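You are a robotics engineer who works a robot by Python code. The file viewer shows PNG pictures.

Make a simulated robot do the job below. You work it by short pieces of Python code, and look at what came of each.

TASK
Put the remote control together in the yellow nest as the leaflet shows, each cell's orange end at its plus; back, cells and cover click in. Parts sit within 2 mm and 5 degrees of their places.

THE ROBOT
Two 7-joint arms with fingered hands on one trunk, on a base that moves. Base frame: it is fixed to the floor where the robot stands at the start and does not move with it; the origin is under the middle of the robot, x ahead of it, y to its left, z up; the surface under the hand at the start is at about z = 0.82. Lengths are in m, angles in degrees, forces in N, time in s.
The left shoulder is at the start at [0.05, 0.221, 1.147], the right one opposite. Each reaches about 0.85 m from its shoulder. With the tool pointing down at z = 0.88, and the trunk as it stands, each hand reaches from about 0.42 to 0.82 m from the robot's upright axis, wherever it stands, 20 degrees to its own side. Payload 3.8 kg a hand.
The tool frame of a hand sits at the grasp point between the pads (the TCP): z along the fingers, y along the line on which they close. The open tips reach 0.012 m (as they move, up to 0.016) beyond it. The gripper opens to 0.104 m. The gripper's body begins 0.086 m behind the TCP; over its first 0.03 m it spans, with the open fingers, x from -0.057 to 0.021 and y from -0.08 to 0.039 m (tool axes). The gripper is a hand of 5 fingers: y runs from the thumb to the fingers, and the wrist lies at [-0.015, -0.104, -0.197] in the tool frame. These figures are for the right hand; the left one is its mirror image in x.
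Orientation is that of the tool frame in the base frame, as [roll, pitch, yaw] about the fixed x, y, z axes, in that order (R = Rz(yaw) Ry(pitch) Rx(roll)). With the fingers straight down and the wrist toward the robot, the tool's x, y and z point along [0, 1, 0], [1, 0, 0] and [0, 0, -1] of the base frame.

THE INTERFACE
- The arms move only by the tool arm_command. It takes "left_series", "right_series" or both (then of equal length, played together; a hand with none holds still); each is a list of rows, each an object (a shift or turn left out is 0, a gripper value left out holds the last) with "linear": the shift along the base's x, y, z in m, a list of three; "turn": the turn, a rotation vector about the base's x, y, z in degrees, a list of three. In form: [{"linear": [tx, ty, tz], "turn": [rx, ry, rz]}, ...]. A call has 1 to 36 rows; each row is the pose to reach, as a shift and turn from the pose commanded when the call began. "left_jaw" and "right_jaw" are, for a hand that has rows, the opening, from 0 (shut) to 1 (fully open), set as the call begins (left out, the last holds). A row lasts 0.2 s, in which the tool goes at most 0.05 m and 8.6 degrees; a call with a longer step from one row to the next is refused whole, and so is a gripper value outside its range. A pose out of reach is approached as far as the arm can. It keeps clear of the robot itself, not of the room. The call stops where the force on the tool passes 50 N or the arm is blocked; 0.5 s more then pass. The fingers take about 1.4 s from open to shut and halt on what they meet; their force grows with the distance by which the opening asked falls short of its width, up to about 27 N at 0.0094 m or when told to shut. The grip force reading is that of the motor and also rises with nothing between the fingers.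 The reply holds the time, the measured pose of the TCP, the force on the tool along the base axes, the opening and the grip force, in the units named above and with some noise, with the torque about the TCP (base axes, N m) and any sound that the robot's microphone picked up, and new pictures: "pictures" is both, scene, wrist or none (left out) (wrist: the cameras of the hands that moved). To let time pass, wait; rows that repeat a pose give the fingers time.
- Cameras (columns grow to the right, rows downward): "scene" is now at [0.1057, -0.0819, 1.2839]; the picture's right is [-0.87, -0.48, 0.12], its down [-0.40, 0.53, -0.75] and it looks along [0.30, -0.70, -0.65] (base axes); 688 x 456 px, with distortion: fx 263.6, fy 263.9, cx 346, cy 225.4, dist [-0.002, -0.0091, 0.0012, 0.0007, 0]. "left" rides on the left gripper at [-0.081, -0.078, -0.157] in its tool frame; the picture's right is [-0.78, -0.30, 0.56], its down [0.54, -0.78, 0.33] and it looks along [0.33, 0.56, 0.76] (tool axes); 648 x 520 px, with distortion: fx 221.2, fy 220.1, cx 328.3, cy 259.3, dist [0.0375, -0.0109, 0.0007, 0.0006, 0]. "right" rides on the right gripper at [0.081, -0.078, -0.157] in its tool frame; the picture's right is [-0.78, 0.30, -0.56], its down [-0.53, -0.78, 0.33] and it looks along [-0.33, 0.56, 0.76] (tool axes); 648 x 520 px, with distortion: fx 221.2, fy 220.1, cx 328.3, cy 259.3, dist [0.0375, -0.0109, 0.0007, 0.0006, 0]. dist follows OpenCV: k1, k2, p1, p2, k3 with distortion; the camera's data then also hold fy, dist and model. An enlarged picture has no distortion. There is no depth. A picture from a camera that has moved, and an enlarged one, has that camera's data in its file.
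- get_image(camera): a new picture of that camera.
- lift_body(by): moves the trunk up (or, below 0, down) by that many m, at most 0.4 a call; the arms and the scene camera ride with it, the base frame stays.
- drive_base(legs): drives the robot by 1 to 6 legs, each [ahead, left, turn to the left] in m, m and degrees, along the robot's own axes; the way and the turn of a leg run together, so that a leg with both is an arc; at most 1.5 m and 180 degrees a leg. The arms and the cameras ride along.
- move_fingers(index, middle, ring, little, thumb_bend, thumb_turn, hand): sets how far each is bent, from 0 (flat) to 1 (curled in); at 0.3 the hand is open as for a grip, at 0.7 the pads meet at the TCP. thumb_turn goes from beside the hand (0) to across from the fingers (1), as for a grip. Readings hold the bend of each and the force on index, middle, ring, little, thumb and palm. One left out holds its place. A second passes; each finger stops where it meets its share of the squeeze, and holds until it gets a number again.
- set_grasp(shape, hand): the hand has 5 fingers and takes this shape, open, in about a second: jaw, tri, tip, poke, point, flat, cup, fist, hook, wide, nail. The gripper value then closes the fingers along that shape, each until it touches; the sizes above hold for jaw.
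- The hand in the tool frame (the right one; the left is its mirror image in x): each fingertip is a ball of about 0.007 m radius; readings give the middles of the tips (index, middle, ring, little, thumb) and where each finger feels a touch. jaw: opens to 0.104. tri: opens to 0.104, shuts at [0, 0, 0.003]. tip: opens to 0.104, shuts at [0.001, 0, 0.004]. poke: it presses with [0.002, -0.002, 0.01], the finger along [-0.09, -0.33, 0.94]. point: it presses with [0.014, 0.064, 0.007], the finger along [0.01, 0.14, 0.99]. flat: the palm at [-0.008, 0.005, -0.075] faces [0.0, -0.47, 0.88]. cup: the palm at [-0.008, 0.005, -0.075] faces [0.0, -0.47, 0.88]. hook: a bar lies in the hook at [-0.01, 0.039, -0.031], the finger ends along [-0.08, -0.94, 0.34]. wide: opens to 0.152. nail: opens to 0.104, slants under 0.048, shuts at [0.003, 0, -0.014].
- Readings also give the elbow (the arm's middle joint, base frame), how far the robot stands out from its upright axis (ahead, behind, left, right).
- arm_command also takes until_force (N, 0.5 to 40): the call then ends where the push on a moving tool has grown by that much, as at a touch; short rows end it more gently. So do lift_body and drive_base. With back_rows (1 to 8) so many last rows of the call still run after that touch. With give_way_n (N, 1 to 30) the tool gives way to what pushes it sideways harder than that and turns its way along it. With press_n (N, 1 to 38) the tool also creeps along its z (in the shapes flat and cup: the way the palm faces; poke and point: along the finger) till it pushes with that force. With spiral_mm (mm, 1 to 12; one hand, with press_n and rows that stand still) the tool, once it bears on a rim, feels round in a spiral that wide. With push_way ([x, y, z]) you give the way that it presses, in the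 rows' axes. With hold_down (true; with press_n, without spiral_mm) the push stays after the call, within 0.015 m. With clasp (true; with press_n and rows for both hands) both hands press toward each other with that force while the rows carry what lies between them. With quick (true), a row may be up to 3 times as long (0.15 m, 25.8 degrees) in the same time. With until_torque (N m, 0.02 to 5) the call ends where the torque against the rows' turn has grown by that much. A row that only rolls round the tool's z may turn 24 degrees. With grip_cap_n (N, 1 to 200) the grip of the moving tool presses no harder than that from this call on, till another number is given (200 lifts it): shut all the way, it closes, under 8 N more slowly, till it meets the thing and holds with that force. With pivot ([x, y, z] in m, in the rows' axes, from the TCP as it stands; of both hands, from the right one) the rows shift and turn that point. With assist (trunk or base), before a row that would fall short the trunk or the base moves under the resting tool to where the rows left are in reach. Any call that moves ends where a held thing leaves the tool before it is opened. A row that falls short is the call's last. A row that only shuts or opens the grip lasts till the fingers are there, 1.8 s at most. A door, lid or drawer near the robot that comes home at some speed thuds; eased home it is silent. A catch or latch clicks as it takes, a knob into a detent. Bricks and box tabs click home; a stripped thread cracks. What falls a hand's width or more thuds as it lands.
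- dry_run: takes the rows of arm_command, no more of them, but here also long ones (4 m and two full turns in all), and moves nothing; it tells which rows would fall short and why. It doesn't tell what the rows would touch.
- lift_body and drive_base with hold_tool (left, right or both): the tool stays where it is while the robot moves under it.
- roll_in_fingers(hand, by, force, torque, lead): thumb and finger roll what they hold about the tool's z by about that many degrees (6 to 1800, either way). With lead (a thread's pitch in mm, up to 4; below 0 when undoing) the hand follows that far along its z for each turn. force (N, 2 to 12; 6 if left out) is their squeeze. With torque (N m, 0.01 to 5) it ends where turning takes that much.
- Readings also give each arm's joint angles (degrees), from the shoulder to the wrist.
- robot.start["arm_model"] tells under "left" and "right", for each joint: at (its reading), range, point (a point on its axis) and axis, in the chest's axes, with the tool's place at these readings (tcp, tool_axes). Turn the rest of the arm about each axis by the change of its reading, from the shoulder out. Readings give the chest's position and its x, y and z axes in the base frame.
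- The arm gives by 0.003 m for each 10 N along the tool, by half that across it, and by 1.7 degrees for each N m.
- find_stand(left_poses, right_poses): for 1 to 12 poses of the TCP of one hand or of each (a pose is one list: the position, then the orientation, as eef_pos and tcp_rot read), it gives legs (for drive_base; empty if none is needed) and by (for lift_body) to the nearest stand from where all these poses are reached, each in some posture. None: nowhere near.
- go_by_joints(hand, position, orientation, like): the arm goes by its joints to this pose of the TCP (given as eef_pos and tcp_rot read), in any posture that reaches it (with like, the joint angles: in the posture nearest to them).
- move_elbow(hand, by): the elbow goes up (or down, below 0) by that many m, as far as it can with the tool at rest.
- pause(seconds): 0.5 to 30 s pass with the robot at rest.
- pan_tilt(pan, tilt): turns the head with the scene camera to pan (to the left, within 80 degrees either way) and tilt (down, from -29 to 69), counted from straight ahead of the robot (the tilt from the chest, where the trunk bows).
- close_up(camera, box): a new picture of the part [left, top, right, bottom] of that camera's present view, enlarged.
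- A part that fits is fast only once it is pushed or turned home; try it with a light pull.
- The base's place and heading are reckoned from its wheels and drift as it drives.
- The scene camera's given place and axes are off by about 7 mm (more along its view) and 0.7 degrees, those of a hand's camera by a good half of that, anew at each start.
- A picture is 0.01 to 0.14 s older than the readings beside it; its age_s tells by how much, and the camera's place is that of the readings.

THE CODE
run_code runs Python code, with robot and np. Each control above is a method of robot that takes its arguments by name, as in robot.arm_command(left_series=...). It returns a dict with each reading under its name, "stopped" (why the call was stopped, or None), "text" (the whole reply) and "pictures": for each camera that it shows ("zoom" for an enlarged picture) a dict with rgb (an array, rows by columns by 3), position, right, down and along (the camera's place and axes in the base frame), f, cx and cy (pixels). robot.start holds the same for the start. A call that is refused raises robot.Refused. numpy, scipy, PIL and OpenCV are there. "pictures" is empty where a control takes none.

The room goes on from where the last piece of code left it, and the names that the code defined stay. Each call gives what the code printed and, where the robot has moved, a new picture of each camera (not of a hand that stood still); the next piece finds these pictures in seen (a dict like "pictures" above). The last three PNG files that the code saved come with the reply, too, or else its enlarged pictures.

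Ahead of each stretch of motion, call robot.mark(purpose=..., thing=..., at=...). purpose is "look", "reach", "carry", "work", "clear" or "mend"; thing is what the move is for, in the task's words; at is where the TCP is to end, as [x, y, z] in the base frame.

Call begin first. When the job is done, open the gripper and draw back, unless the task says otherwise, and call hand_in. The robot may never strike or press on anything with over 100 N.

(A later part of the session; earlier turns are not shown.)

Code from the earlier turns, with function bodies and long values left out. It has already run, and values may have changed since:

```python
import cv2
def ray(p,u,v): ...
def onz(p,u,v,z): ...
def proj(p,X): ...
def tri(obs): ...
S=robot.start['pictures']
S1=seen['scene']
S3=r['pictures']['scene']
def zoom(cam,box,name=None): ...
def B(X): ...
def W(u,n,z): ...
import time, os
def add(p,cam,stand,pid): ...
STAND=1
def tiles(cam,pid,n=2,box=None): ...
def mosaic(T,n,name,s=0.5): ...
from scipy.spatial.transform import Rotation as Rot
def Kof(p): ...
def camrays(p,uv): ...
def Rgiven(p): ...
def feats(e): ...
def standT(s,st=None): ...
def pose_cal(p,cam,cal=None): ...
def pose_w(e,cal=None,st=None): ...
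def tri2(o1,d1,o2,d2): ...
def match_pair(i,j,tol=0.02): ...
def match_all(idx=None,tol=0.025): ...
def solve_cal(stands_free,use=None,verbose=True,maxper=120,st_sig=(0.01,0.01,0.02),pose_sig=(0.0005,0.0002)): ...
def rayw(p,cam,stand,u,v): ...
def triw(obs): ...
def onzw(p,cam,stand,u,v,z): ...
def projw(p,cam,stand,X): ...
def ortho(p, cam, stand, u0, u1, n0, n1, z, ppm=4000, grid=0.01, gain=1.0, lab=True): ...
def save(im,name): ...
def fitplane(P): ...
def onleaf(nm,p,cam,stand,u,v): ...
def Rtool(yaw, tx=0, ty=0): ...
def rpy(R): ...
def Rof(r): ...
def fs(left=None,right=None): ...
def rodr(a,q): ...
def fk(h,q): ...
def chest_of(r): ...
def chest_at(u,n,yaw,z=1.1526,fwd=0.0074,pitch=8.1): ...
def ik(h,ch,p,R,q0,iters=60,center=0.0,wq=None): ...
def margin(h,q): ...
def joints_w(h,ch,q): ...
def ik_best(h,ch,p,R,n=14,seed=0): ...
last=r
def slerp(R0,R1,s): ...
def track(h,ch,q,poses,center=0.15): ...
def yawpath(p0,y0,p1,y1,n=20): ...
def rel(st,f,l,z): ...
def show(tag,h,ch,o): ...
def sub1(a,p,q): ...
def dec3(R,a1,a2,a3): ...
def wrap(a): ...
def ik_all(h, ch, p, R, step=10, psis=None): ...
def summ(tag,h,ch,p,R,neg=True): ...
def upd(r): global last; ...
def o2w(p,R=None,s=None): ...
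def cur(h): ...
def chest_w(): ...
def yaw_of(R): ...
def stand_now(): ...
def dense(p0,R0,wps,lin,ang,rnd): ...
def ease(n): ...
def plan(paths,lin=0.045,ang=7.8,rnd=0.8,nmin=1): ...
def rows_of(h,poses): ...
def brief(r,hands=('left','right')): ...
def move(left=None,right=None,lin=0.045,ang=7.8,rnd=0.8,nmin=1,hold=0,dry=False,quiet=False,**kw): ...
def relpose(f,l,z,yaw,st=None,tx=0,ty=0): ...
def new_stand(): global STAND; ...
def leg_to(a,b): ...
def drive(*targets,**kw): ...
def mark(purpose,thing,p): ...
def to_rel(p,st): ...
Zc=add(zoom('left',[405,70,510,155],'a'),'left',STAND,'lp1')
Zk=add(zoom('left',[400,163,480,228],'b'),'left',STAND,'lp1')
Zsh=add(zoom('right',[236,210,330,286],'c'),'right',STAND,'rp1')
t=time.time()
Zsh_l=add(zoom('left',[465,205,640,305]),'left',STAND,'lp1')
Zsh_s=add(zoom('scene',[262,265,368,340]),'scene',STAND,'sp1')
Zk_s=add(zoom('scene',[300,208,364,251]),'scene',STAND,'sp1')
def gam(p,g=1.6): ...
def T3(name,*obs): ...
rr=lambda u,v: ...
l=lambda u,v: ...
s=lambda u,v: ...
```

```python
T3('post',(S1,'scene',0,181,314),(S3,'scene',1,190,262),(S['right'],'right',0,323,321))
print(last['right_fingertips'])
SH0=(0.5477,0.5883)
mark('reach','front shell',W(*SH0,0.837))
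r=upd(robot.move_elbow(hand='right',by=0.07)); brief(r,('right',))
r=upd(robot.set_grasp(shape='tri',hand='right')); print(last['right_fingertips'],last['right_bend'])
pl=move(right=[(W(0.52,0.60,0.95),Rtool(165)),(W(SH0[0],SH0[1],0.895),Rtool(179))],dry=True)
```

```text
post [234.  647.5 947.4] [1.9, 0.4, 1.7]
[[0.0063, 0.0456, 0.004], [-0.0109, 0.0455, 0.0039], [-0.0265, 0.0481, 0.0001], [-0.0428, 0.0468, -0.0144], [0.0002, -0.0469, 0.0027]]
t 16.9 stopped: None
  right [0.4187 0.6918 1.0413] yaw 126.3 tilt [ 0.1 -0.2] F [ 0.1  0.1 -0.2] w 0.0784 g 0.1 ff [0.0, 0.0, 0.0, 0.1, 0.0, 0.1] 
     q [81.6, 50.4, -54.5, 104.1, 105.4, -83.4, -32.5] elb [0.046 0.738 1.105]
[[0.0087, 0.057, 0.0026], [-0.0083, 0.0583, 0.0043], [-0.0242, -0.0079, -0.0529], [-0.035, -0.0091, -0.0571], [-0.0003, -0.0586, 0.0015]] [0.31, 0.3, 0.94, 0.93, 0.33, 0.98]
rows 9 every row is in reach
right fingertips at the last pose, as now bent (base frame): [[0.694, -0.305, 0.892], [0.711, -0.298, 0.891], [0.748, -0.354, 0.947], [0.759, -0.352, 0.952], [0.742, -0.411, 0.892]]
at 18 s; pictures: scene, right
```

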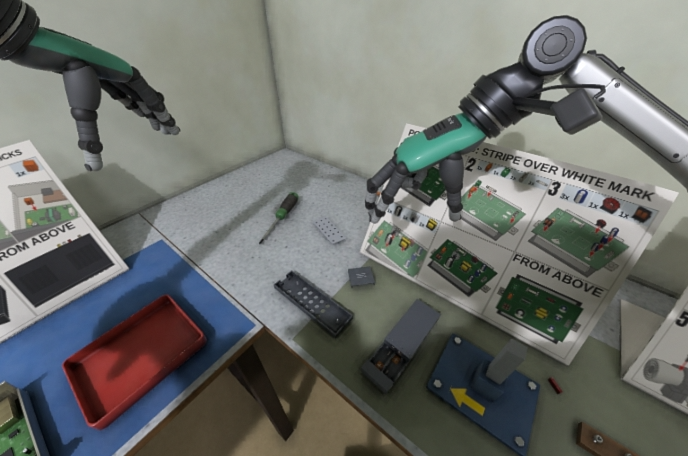

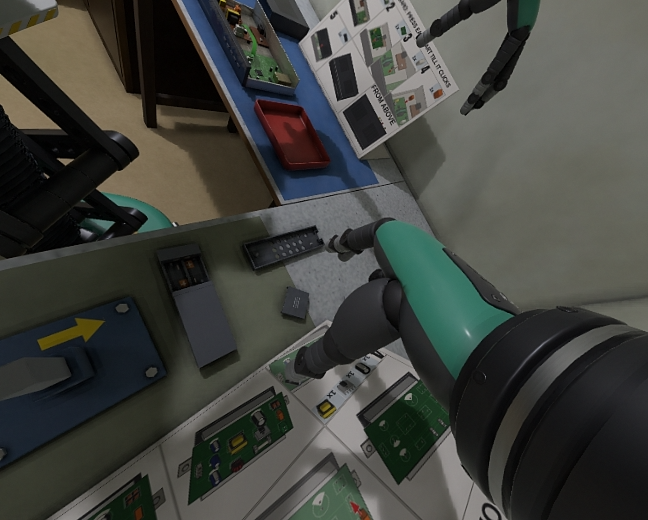

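```python
r=move(right=[(W(0.52,0.60,0.95),Rtool(165)),(W(SH0[0],SH0[1],0.89),Rtool(178.9))],right_jaw=0.64,pictures='both')
print(last['right_fingertips'])
p=add(r['pictures']['right'],'right',STAND,'r3'); tiles('right','r3',2,(60,60,400,460))
Zg=add(zoom('right',[200,200,400,420]),'right',STAND,'r3'); save(gam(Zg),'a')
Zg2=zoom('scene',[250,215,390,350],'b')
```

```text
t 20.1 stopped: None
  right [0.5499 0.5872 0.8907] yaw 178.7 tilt [-0.1  0.4] F [ 0.2  0.1 -1.2] w 0.0688 g 0.0 ff [0.0, 0.0, 0.0, 0.1, 0.0, 0.1] 
     q [78.3, 9.6, -68.6, 65.1, 102.0, -94.4, -83.5] elb [0.239 0.674 1.057]
  > right joints allow a turn about the tool's z of: [240.0, -90.0]
[[0.0088, 0.0398, 0.0039], [-0.0093, 0.0395, 0.0042], [-0.025, -0.0064, -0.0551], [-0.0355, -0.0077, -0.0613], [-0.0001, -0.0405, 0.0024]]
at 20 s; pictures: scene, right, a.png, b.png
```

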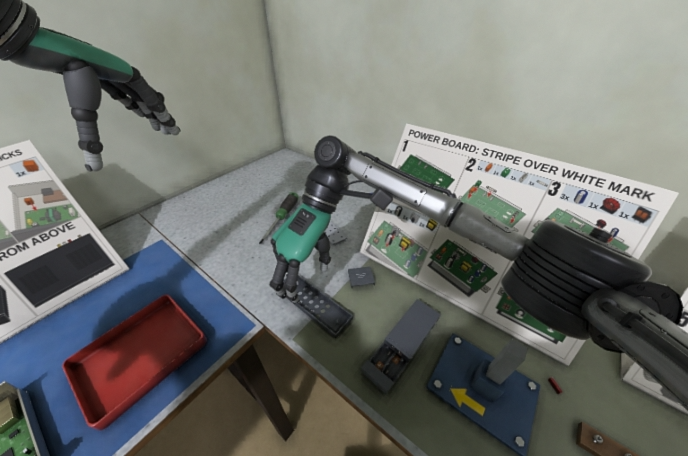

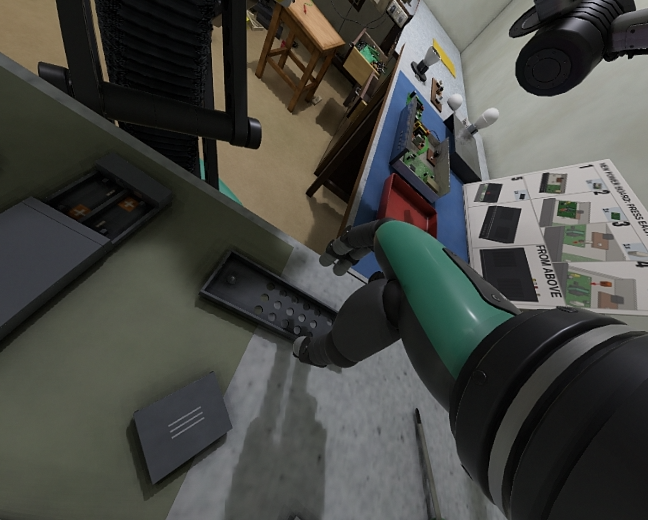

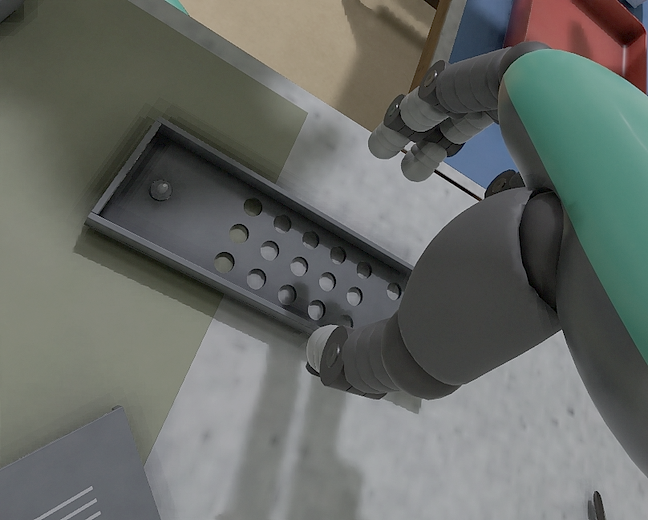

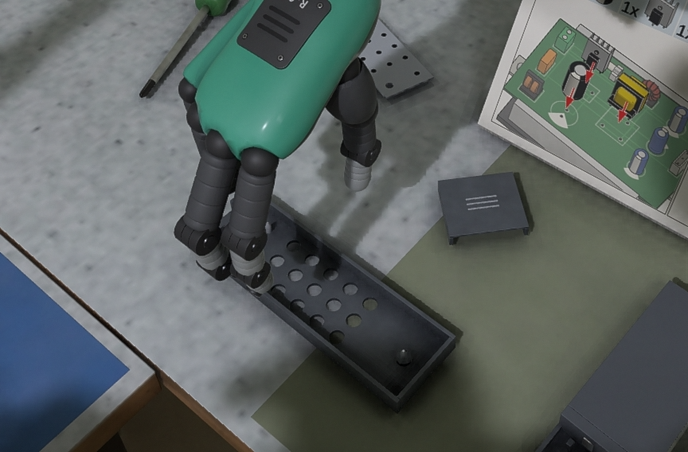

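```python
for q in [(160,121),(87,217)]: print(B(onzw(Zg,'right',2,*q,0.831)))
for q in [(238,233),(269,251),(299,266),(327,282),(353,297)]: print(B(onzw(Zg,'right',2,*q,0.8225)))
r=upd(robot.move_elbow(hand='right',by=0.03)); brief(r,('right',))
r=move(right=[(W(SH0[0],SH0[1],0.8335),Rtool(178.9))],lin=0.02,until_force=5,pictures='both')
print(last['right_fingertips'])
Zg=zoom('right',[230,220,390,400]); save(gam(Zg),'a')
Zg2=zoom('scene',[255,250,365,345]); save(gam(Zg2),'b')
Zg3=zoom('left',[465,180,640,320]); save(gam(Zg3),'c')
```

```text
[0.4662 0.5638 0.831 ]
[0.464  0.6115 0.831 ]
[0.5184 0.588  0.8225]
[0.5346 0.5888 0.8225]
[0.5504 0.5886 0.8225]
[0.5663 0.5892 0.8225]
[0.5816 0.5899 0.8225]
t 20.9 stopped: None
  right [0.5499 0.5872 0.8912] yaw 179.1 tilt [0.1 0.4] F [ 0.6 -0.5 -0.1] w 0.0688 g 0.0 ff [0.0, 0.1, 0.1, 0.0, 0.1, 0.0] 
     q [87.1, 11.8, -82.7, 65.3, 115.0, -87.3, -86.0] elb [0.235 0.686 1.096]
t 23.6 stopped: None
  right [0.547  0.5895 0.832 ] yaw 178.7 tilt [-0.1 -0.3] F [-0.   0.9  0.7] w 0.0688 g 0.0 ff [0.0, 0.5, 0.0, 0.0, 0.1, 0.1] 
     q [82.0, 11.6, -84.9, 63.0, 112.5, -83.1, -90.6] elb [0.232 0.68  1.07 ]
  > right joints allow a turn about the tool's z of: [240.0, -90.0]
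[[0.0088, 0.0398, 0.0039], [-0.0093, 0.0395, 0.0042], [-0.025, -0.0064, -0.0551], [-0.0355, -0.0077, -0.0613], [-0.0001, -0.0405, 0.0024]]
at 24 s; pictures: scene, right, a.png, b.png, c.png
```

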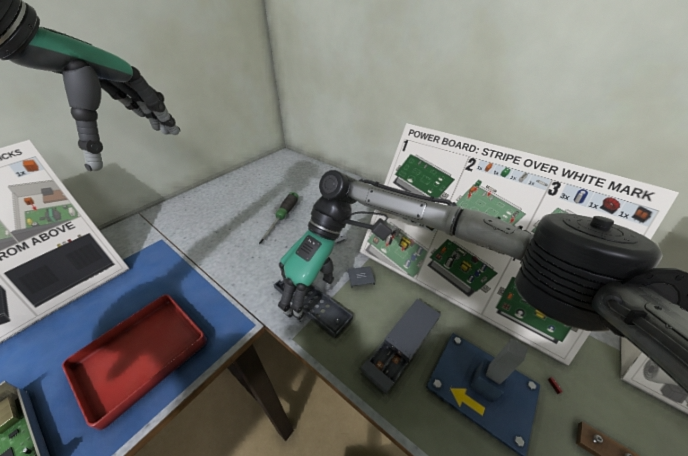

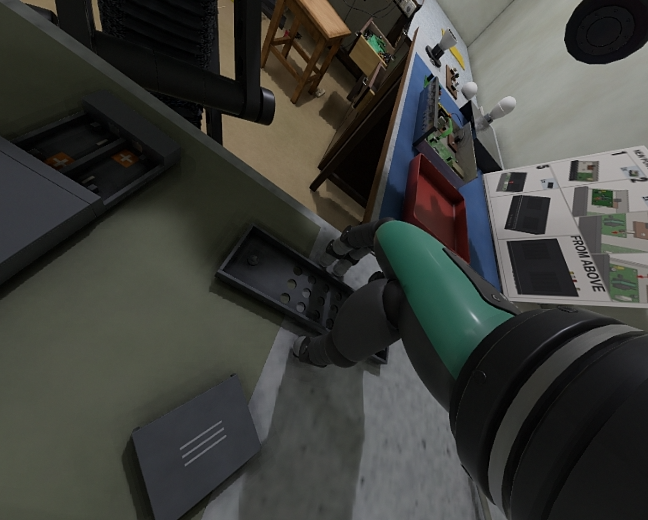

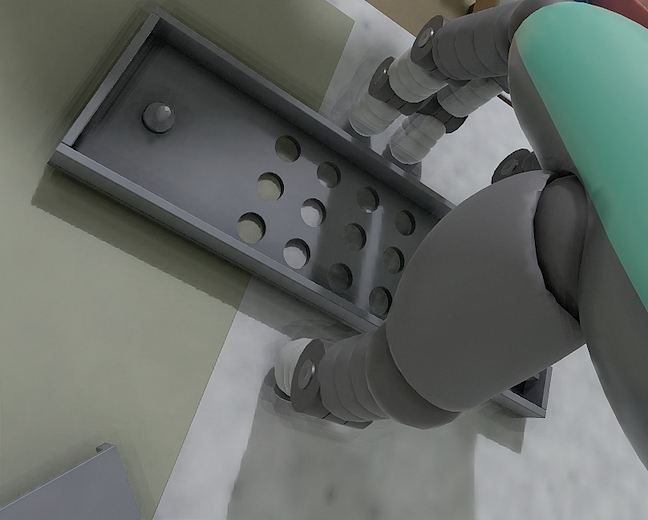

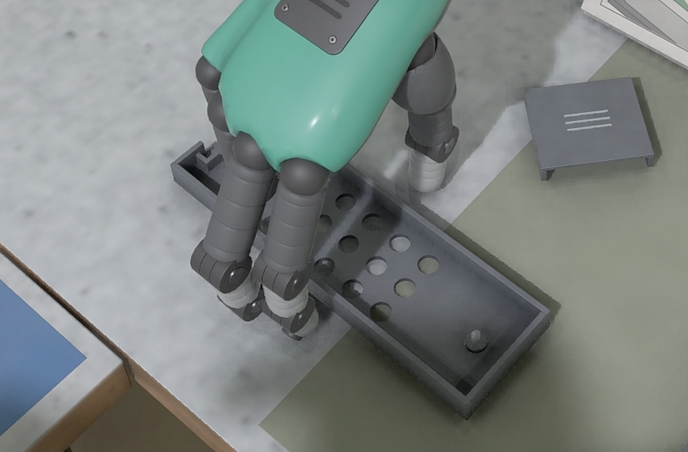

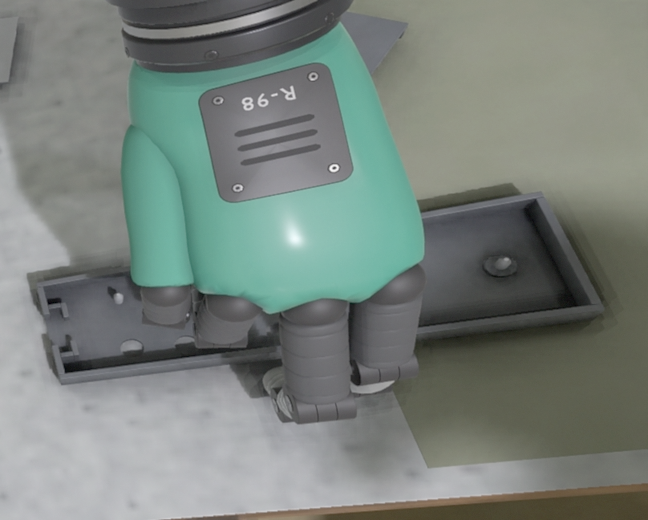

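```python
CMD={'right':(W(SH0[0],SH0[1],0.8335)+ (W(SH0[0],SH0[1],0.89)-W(0.5499,0.5872,0.8912)),Rtool(178.7)),'left':None}
def cmd(h): return CMD[h] if CMD.get(h) is not None else cur(h)
def plan(paths,lin=0.045,ang=7.8,rnd=0.8,nmin=1):
    D={h:dense(*cmd(h),w,lin,ang,rnd) for h,w in paths.items()}
    need=max(np.sum(np.maximum(np.linalg.norm(np.diff(d[:,:3],axis=0),axis=1)/lin,1e-9))*0+ (len(d)-1)/20 for d in D.values()); n=max(nmin,int(np.ceil(need-1e-9)))
    while np.diff(np.r_[0,ease(n)]).max()*need>1.03: n+=1
    out={}
    for h,d in D.items():
        x=ease(n)*(len(d)-1); S_=np.array([np.interp(x,np.arange(len(d)),d[:,k]) for k in range(7)]).T
        out[h]=[(s[:3],Rot.from_quat(s[3:]).as_matrix()) for s in S_]
    return out
def rows_of(h,poses):
    p0,R0=cmd(h); Rs,_=standT(STAND)
    return [dict(linear=[float(x) for x in Rs.T@(p-p0)],turn=[float(x) for x in Rs.T@Rot.from_matrix(R@R0.T).as_rotvec(degrees=True)]) for p,R in poses]
def run_rows(pl,dry=False,quiet=False,**kw):
    args={h+'_series':rows_of(h,p) for h,p in pl.items()}
    if dry:
        r=robot.dry_run(**args); print('rows',len(list(pl.values())[0]),r['text'].split('\n')[0] if 'every row' in r['text'] else r['text']); return pl
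    r=upd(robot.arm_command(**args,**kw))
    for h,p in pl.items():
        ok=r.get('stopped') is None and not any(k in kw for k in ('press_n','give_way_n')) and np.linalg.norm(p[-1][0]-cur(h)[0])<0.006
        CMD[h]=p[-1] if ok else None
    if not quiet: brief(r,tuple(pl))
    return r
def move(left=None,right=None,lin=0.045,ang=7.8,rnd=0.8,nmin=1,hold=0,pre=0,dry=False,quiet=False,**kw):
    paths={h:w for h,w in (('left',left),('right',right)) if w}
    pl=plan(paths,lin,ang,rnd,nmin)
    return run_rows({h:[cmd(h)]*pre+p+[p[-1]]*hold for h,p in pl.items()},dry,quiet,**kw)
def off(h,du=0,dn=0,dz=0,dyaw=0,base=None):
    p,R=base or cmd(h); return p+W(du,dn,dz),Rot.from_euler('z',dyaw,degrees=True).as_matrix()@R
def grip(h,jaw,rows=1,**kw):
    return run_rows({h:[cmd(h)]*rows},**{h+'_jaw':jaw},**kw)
def drive(*targets,**kw):
    a=stand_now(); legs=[]
    for b in targets: legs.append(leg_to(a,b)); a=b
    r=upd(robot.drive_base(legs=legs,**kw)); new_stand(); CMD.update(left=None,right=None); brief(r); print('stand',np.round(stand_now(),3),'out',r['stands out']); return r
CMD['right']=None
r=move(right=[off('right',0,-0.001,0.0008)],hold=5,right_jaw=0.0,grip_cap_n=12)
print(last['right_fingertips'])
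```

```text
t 25.2 stopped: None
  right [0.5467 0.589  0.8319] yaw 178.7 tilt [-0.1 -0.2] F [-0.3  0.6  1. ] w 0.0443 g 11.8 ff [6.1, 4.8, 0.0, 0.1, 9.6, 0.1] 
     q [81.9, 11.7, -84.9, 63.3, 112.4, -83.0, -90.4] elb [0.228 0.684 1.07 ]
  > right joints allow a turn about the tool's z of: [240.0, -90.0]
[[0.0086, 0.0263, 0.0042], [-0.0093, 0.0268, 0.0042], [-0.0244, -0.0076, -0.0581], [-0.0356, -0.0086, -0.0641], [0.0, -0.0328, 0.0033]]
at 25 s; pictures: scene, right
```

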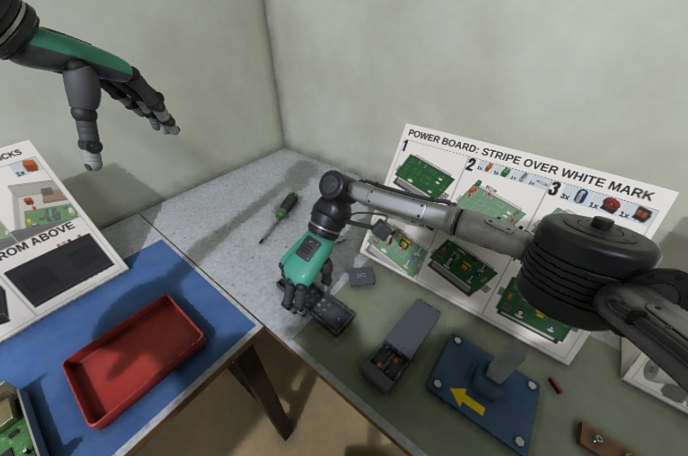

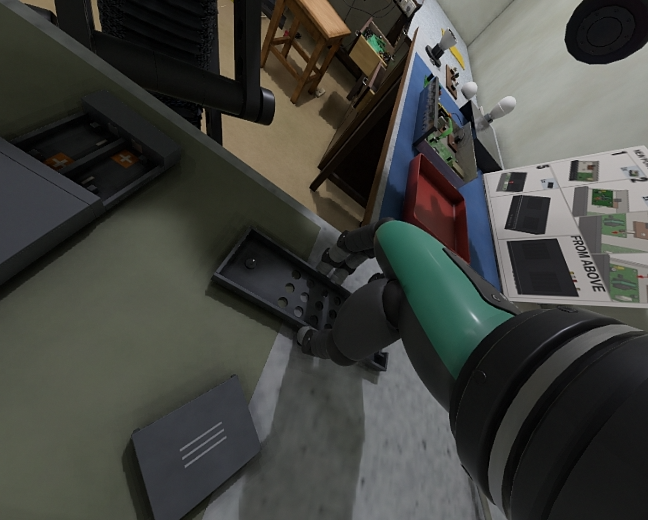

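```python
mark('carry','front shell',W(0.33,0.63,1.02))
r=move(right=[off('right',0,0,0.05),(W(0.47,0.60,0.96),Rtool(160)),(W(0.33,0.62,1.02),Rtool(105))],pictures='both')
Zg=zoom('right',[190,190,420,410]); save(gam(Zg),'a')
mark('reach','keypad',W(0.662,0.774,0.83))
r=upd(robot.set_grasp(shape='nail',hand='left')); print(last['left_fingertips'],last['left_bend'],last['left_gripper_width'])
```

```text
t 28.1 stopped: None
  right [0.3275 0.6209 1.0186] yaw 104.8 tilt [-0.3  0.1] F [-0.3 -0.9 -0.2] w 0.0436 g 11.8 ff [6.0, 5.8, 0.0, 0.0, 11.8, 0.0] 
     q [95.5, 80.0, -73.1, 138.7, 103.6, -62.6, -4.5] elb [-0.094  0.695  1.155]
  > right joints allow a turn about the tool's z of: [10.0, -190.0]
[[0.0004, 0.0578, 0.0017], [0.0092, -0.0033, -0.0419], [0.0247, -0.007, -0.052], [0.0365, -0.0087, -0.0549], [0.0005, -0.0585, 0.002]] [0.31, 0.9, 0.93, 0.92, 0.33, 0.97] 0.0976
at 29 s; pictures: scene, right, left, a.png
```

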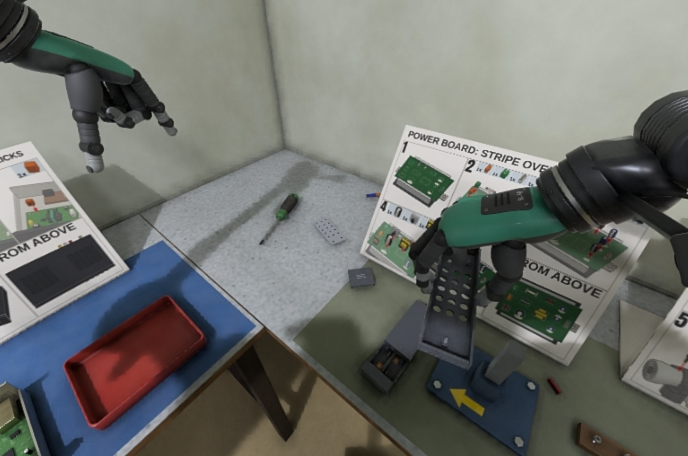

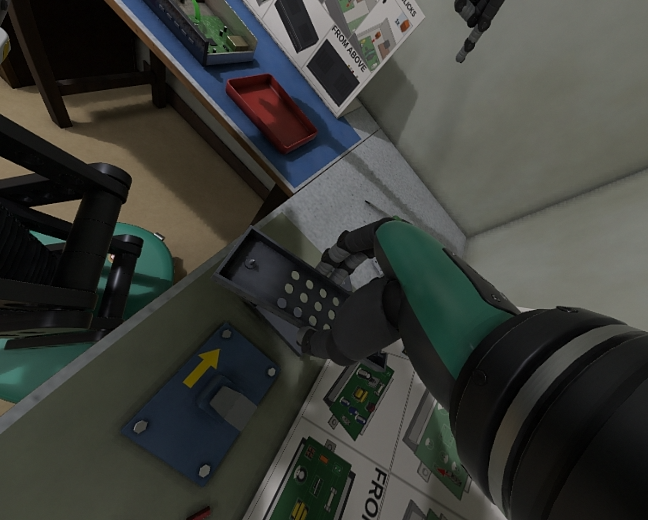

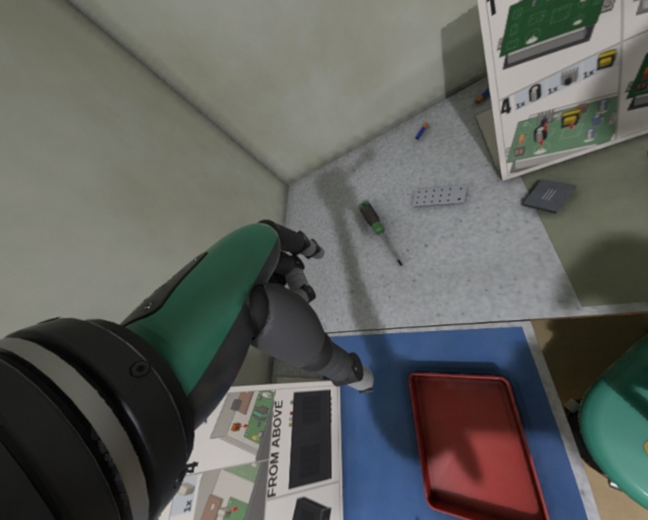

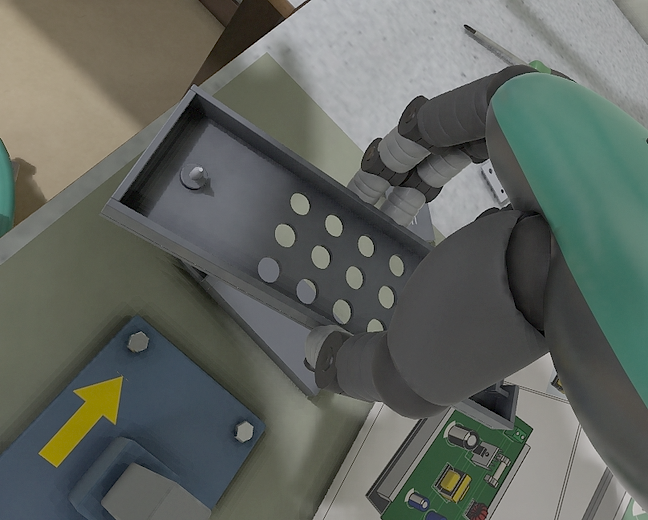

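```python
KP=(0.6623,0.7736); KY=-19.0
wp=[(W(0.68,0.74,0.96),Rtool(-12)),(W(*KP,0.865),Rtool(KY))]
pl=move(left=wp,dry=True)
r=move(left=wp,left_jaw=0.5,pictures='both')
print(last['left_fingertips'])
add(r['pictures']['left'],'left',STAND,'l4'); tiles('left','l4',2,(300,100,648,480))
Zg=add(zoom('left',[260,220,420,380]),'left',STAND,'l4'); save(gam(Zg,1.3),'a')
Zg2=zoom('scene',[285,175,375,255]); save(gam(Zg2,1.3),'b')
```

```text
rows 11 every row is in reach
t 33.7 stopped: None
  left [0.6614 0.7739 0.8654] yaw -18.9 tilt [ 0. -0.] F [ 0.2 -0.3  0.5] w 0.0522 g 0.1 ff [0.0, 0.1, 0.1, 0.0, 0.0, 0.0] 
     q [77.9, 1.1, -44.9, 31.4, 66.9, -65.0, -44.4] elb [0.576 0.378 1.07 ]
  > left joints allow a turn about the tool's z of: [0.0, -100.0]
[[0.0004, 0.0333, -0.0109], [0.0095, -0.0029, -0.0468], [0.0249, -0.0067, -0.0546], [0.0359, -0.008, -0.0616], [-0.0003, -0.0339, -0.0119]]
at 34 s; pictures: scene, left, a.png, b.png
```

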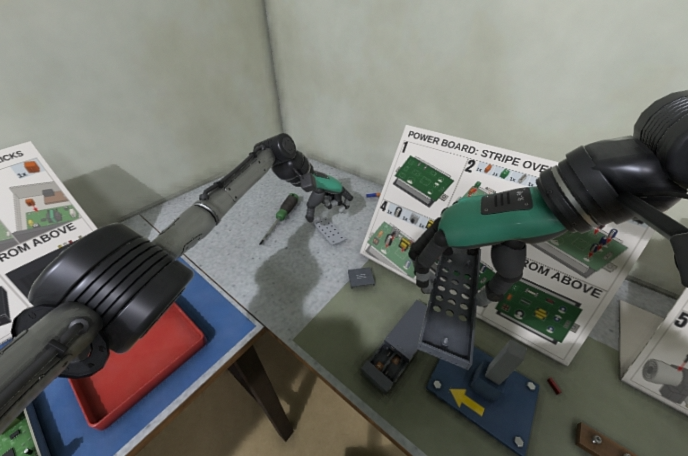

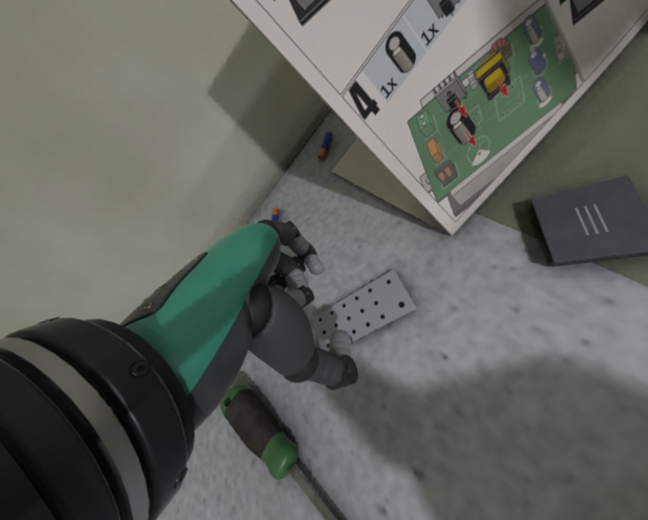

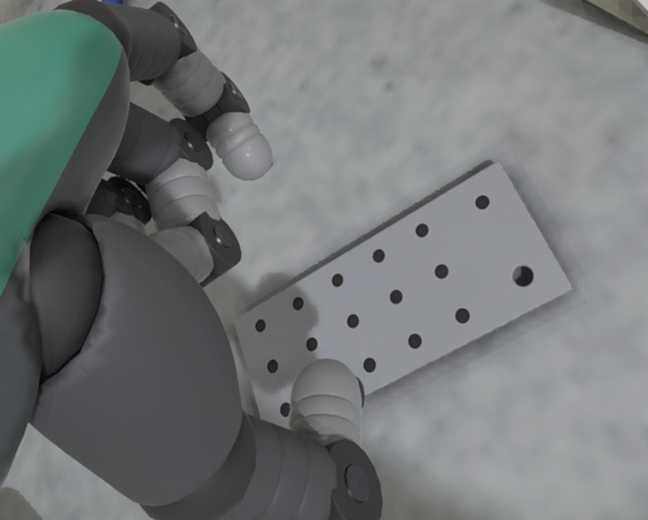

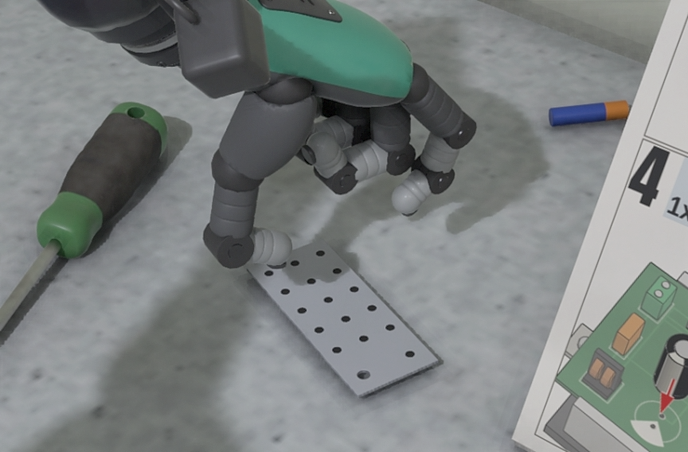

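```python
def blob(p,u,v,r=12,dark=True):
    g=cv2.cvtColor(p['rgb'],cv2.COLOR_RGB2GRAY).astype(float); u0,v0=int(round(u)),int(round(v))
    w=g[v0-r:v0+r+1,u0-r:u0+r+1]; 
    if not dark: w=255-w
    lo=np.percentile(w,3); hi=np.percentile(w,80); m=np.clip(((lo+hi)/2-w)/(0.3*(hi-lo))+0.5,0,1)
    yy,xx=np.mgrid[-r:r+1,-r:r+1]; m*= (xx**2+yy**2<=r*r); return u0+(m*xx).sum()/m.sum(),v0+(m*yy).sum()/m.sum()
for nm,q,q2 in [('power',(482,202),(445,302.5)),('mid1',(441,271),(359,273.5)),('mid5',(272,366),(230.5,133)),('hole',(523,276),(358,341))]:
    q=blob(Zg,*q) if nm!='hole' else q
    print(nm,(B(onzw(Zg,'left',2,*q,0.825))*1000).round(1)); T3('  tri',(Zg,'left',2,*q),(Zk_s,'scene',2,*q2))
print('tips proj',projw(Zg,'left',2,[cur('left')[0]+cur('left')[1]@np.array(t) for t in (last['left_fingertips'][0],last['left_fingertips'][4])]))
print('tips proj scene',projw(Zg2,'scene',2,[cur('left')[0]+cur('left')[1]@np.array(t) for t in (last['left_fingertips'][0],last['left_fingertips'][4])]))
Z=zoom('left',[295,235,375,300]); save(gam(Z,1.3),'a')
Z=zoom('left',[300,315,380,395]); save(gam(Z,1.3),'b')
Z=zoom('scene',[300,190,355,228]); save(gam(Z,1.3),'c')
```

```text
power [618.9 769.4 825. ]
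  tri [618.6 770.  824.9] [0.7, 0.7]
mid1 [641.8 764.4 825. ]
  tri [641.5 765.1 825. ] [0.7, 0.7]
mid5 [702.8 785.  825. ]
  tri [702.4 785.7 824.8] [0.8, 0.8]
hole [626.6 746.1 825. ]
  tri [626.1 746.7 825.2] [0.7, 0.7]
tips proj [[245.4412 159.0908]
 [324.9564 397.2012]]
tips proj scene [[401.6138 197.9295]
 [269.37   247.2981]]
at 34 s; pictures: a.png, b.png, c.png
```

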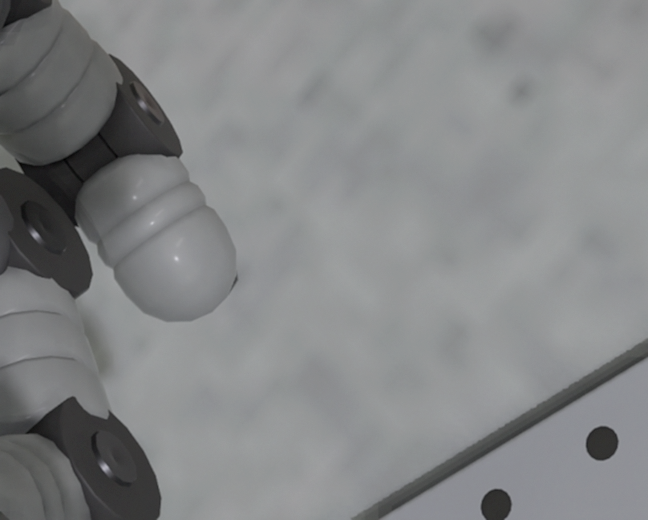

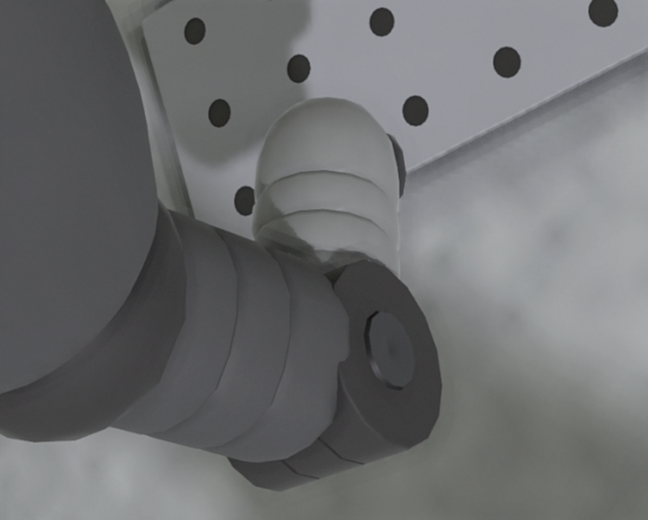

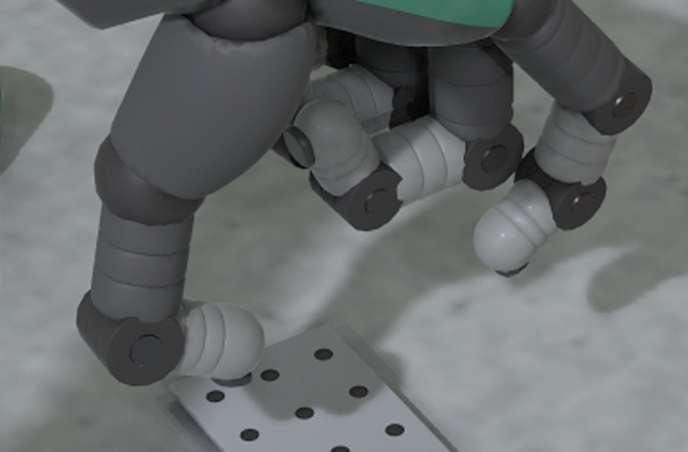

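```python
KP=(0.6632,0.7721)
r=move(left=[(W(*KP,0.826),Rtool(KY))],lin=0.02,quiet=True)
r=move(left=[(W(*KP,0.812),Rtool(KY))],lin=0.003,until_force=2.5,pictures='both')
print(last['left_fingertips'])
Z=zoom('left',[280,230,400,370]); save(gam(Z,1.3),'a')
Z=zoom('scene',[300,205,360,248]); save(gam(Z,1.3),'b')
```

```text
t 36.2 stopped: stopped in row 6 (left hand): the force on the tool changed by as much as was asked; the commanded pose now lies on the row's line, as far along as the tool got
  left [0.6634 0.7751 0.8169] yaw -18.8 tilt [ 0. -0.] F [0.2 0.6 0.4] w 0.0521 g 0.1 ff [0.1, 0.1, 0.1, 0.0, 0.0, 0.0] 
     q [78.5, -3.5, -44.6, 18.5, 69.5, -59.2, -53.0] elb [0.557 0.395 1.071]
  > left joints allow a turn about the tool's z of: [0.0, -100.0]
  > stopped in row 6 (left hand): the force on the tool changed by as much as was asked; the commanded pose now lies on the row's line, as far along as the tool got
[[0.0004, 0.0333, -0.0109], [0.0095, -0.0029, -0.0468], [0.0249, -0.0067, -0.0546], [0.0359, -0.008, -0.0616], [-0.0003, -0.0339, -0.0119]]
at 36 s; pictures: scene, left, a.png, b.png
```

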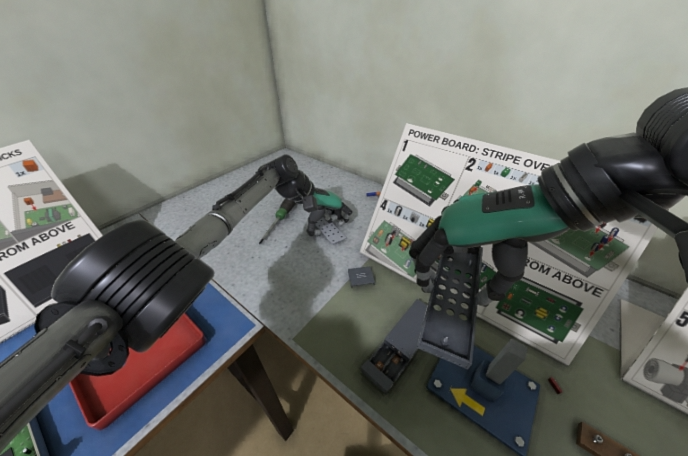

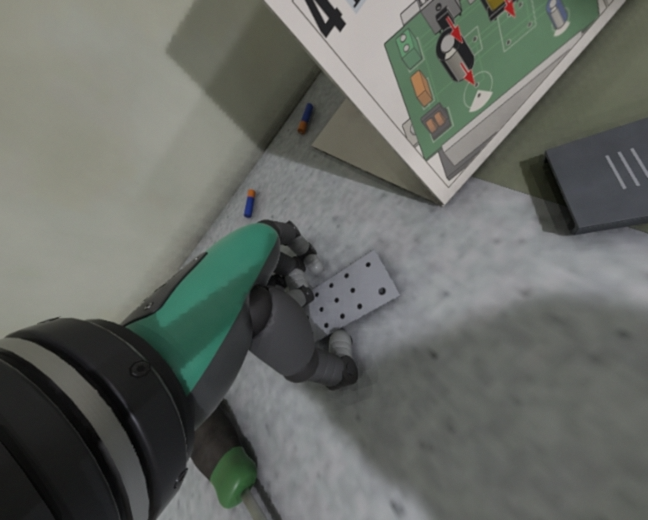

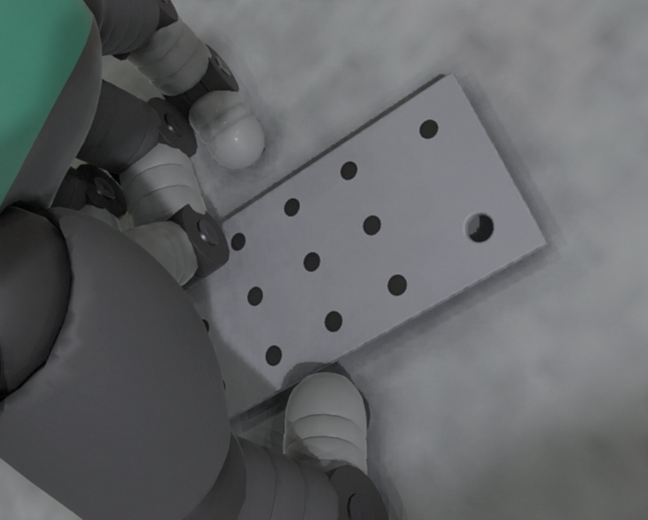

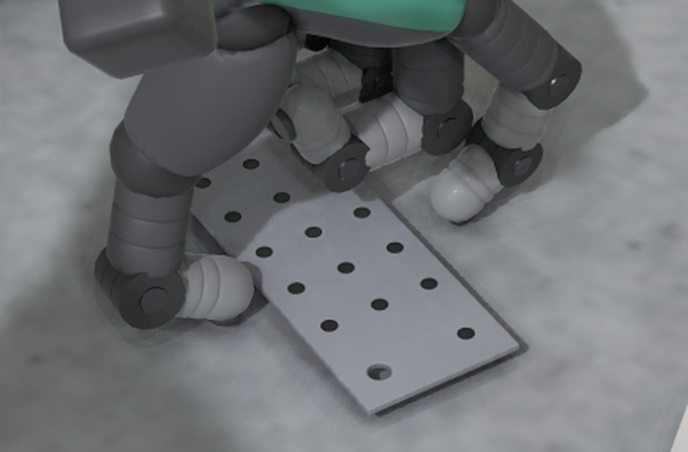

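```python
r=grip('left',0.0,rows=6,grip_cap_n=5,press_n=3,pictures='both')
print(last['left_fingertips'])
Z=zoom('left',[280,230,400,370]); save(gam(Z,1.3),'a')
Z=zoom('scene',[300,205,360,248]); save(gam(Z,1.3),'b')
```

```text
t 38.8 stopped: None
  left [0.6637 0.774  0.8182] yaw -18.8 tilt [-0.1  0.1] F [ 0.7 -0.1  2.4] w 0.0361 g 4.8 ff [6.0, 0.0, 0.0, 0.1, 5.9, 0.0] 
     q [78.2, -3.1, -44.6, 19.2, 69.4, -59.2, -52.9] elb [0.557 0.396 1.069]
  > left joints allow a turn about the tool's z of: [0.0, -100.0]
[[-0.0018, 0.0257, -0.0146], [0.0091, -0.0019, -0.057], [0.0246, -0.006, -0.0626], [0.0373, -0.0058, -0.0692], [-0.0007, -0.0266, -0.0153]]
at 39 s; pictures: scene, left, a.png, b.png
```

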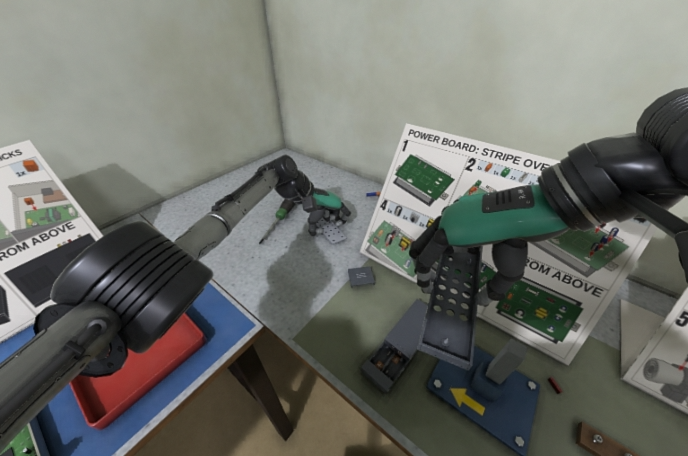

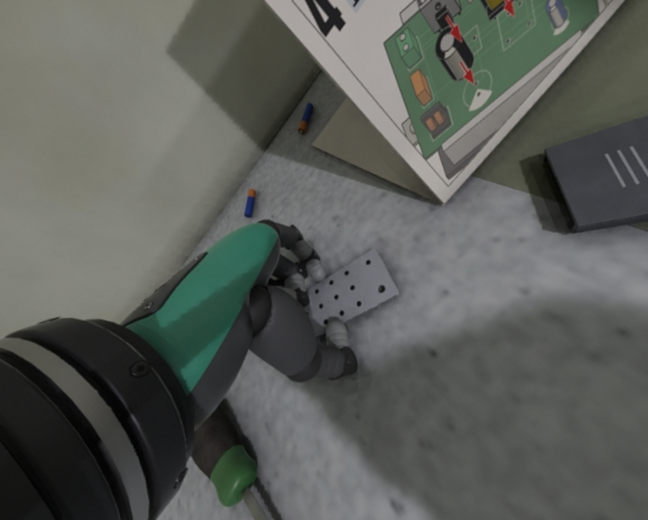

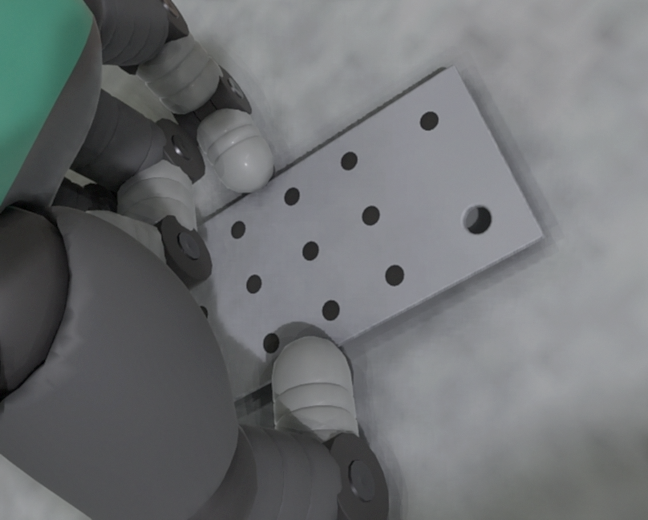

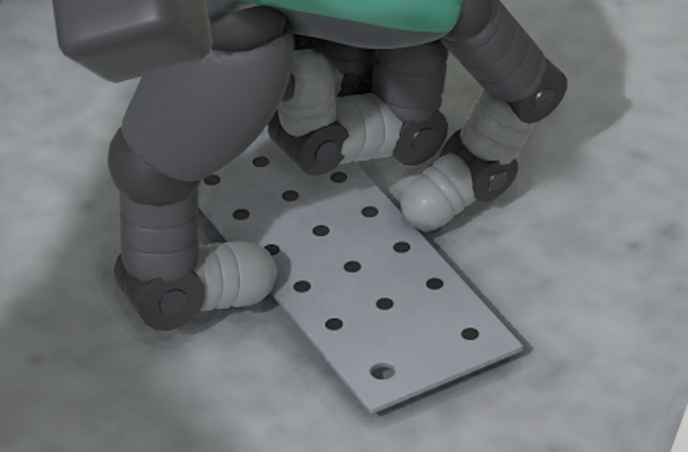

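```python
Za=zoom('left',[280,230,400,370]); Zb=zoom('scene',[300,205,360,248])
T3('index',(Za,'left',2,243,163),(Zb,'scene',2,424,207)); T3('thumb',(Za,'left',2,313,374),(Zb,'scene',2,249,272))
for t in (0,4): print(B(cur('left')[0]+cur('left')[1]@np.array(last['left_fingertips'][t]))*1000)
for nm,q,q2 in [('power',(429,121),(470,333)),('mid1',(371,215),(385,303)),('mid3',(253,284),(321,230))]:
    T3(nm,(Za,'left',2,*blob(Za,*q,14)),(Zb,'scene',2,*blob(Zb,*q2)))
Z=zoom('right',[345,175,425,240]); save(gam(Z,1.3),'a')
Z=zoom('left',[296,248,346,298]); save(gam(Z,1.5),'b')
Z=zoom('left',[310,305,370,365]); save(gam(Z,1.5),'c')
```

```text
index [654.6 799.5 827.5] [0.7, 0.7]
thumb [670.  750.  830.3] [0.8, 0.8]
[653.7276 797.6949 832.8417]
[671.6034 748.5312 833.4523]
power [618.2 771.7 824.2] [0.3, 0.3]
mid1 [641.3 767.3 824.1] [0.3, 0.3]
mid3 [672.  778.7 823.5] [0.3, 0.3]
at 39 s; pictures: a.png, b.png, c.png
```

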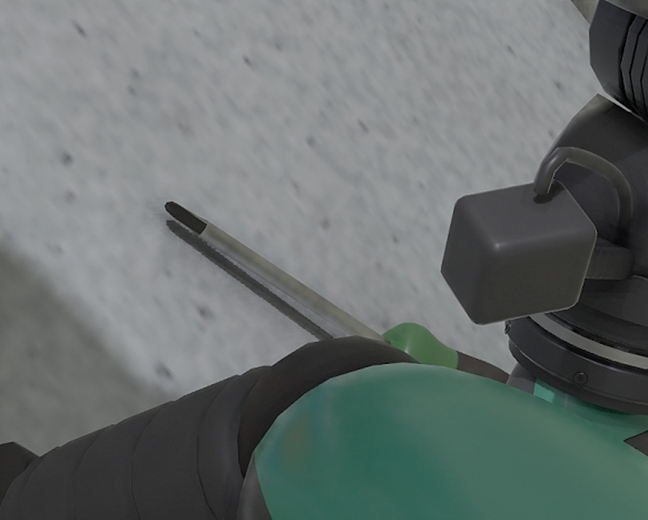

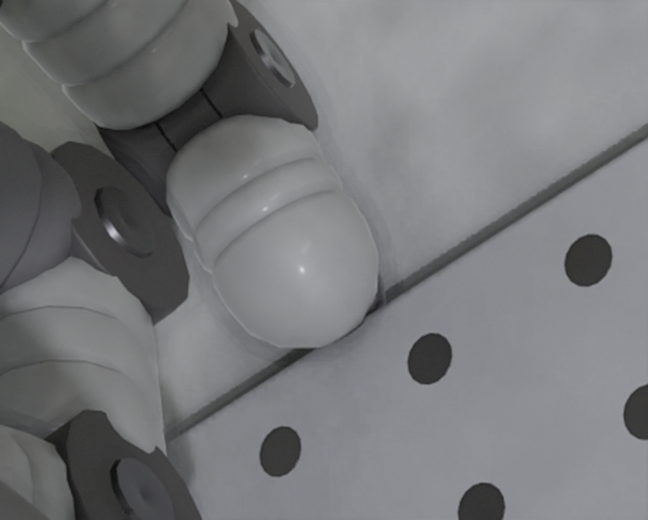

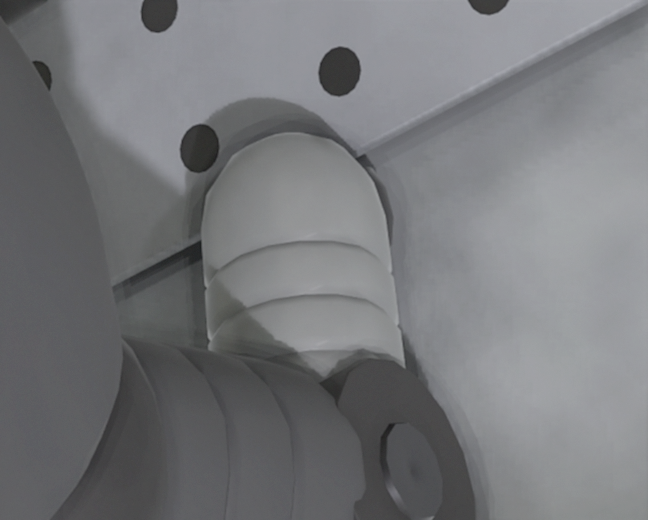

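```python
mark('carry','keypad',W(-0.38,0.591,0.84))
r=move(left=[off('left',0,0,0.04)],lin=0.008,pictures='both')
print(last['left_fingertips'])
Za=zoom('left',[280,230,400,370]); save(gam(Za,1.3),'a')
Zb=zoom('scene',[300,190,360,240]); save(gam(Zb,1.3),'b')
```

```text
t 40.3 stopped: stopped in row 6 (left hand): the held thing left the tool; the commanded pose is now the measured one
  left [0.6626 0.7755 0.8367] yaw -18.8 tilt [ 0. -0.] F [-0.4  0.8  0.5] w 0.0203 g 0.1 ff [0.0, 0.0, 0.1, 0.1, 0.0, 0.1] 
     q [77.4, -0.6, -45.0, 26.4, 67.9, -62.0, -48.1] elb [0.569 0.386 1.064]
  > left joints allow a turn about the tool's z of: [0.0, -100.0]
  > stopped in row 6 (left hand): the held thing left the tool; the commanded pose is now the measured one
[[-0.003, 0.0154, -0.0126], [0.0095, -0.0041, -0.0467], [0.0245, -0.0073, -0.0552], [0.0359, -0.0084, -0.0615], [-0.0032, -0.0189, -0.0155]]
at 41 s; pictures: scene, left, a.png, b.png
```

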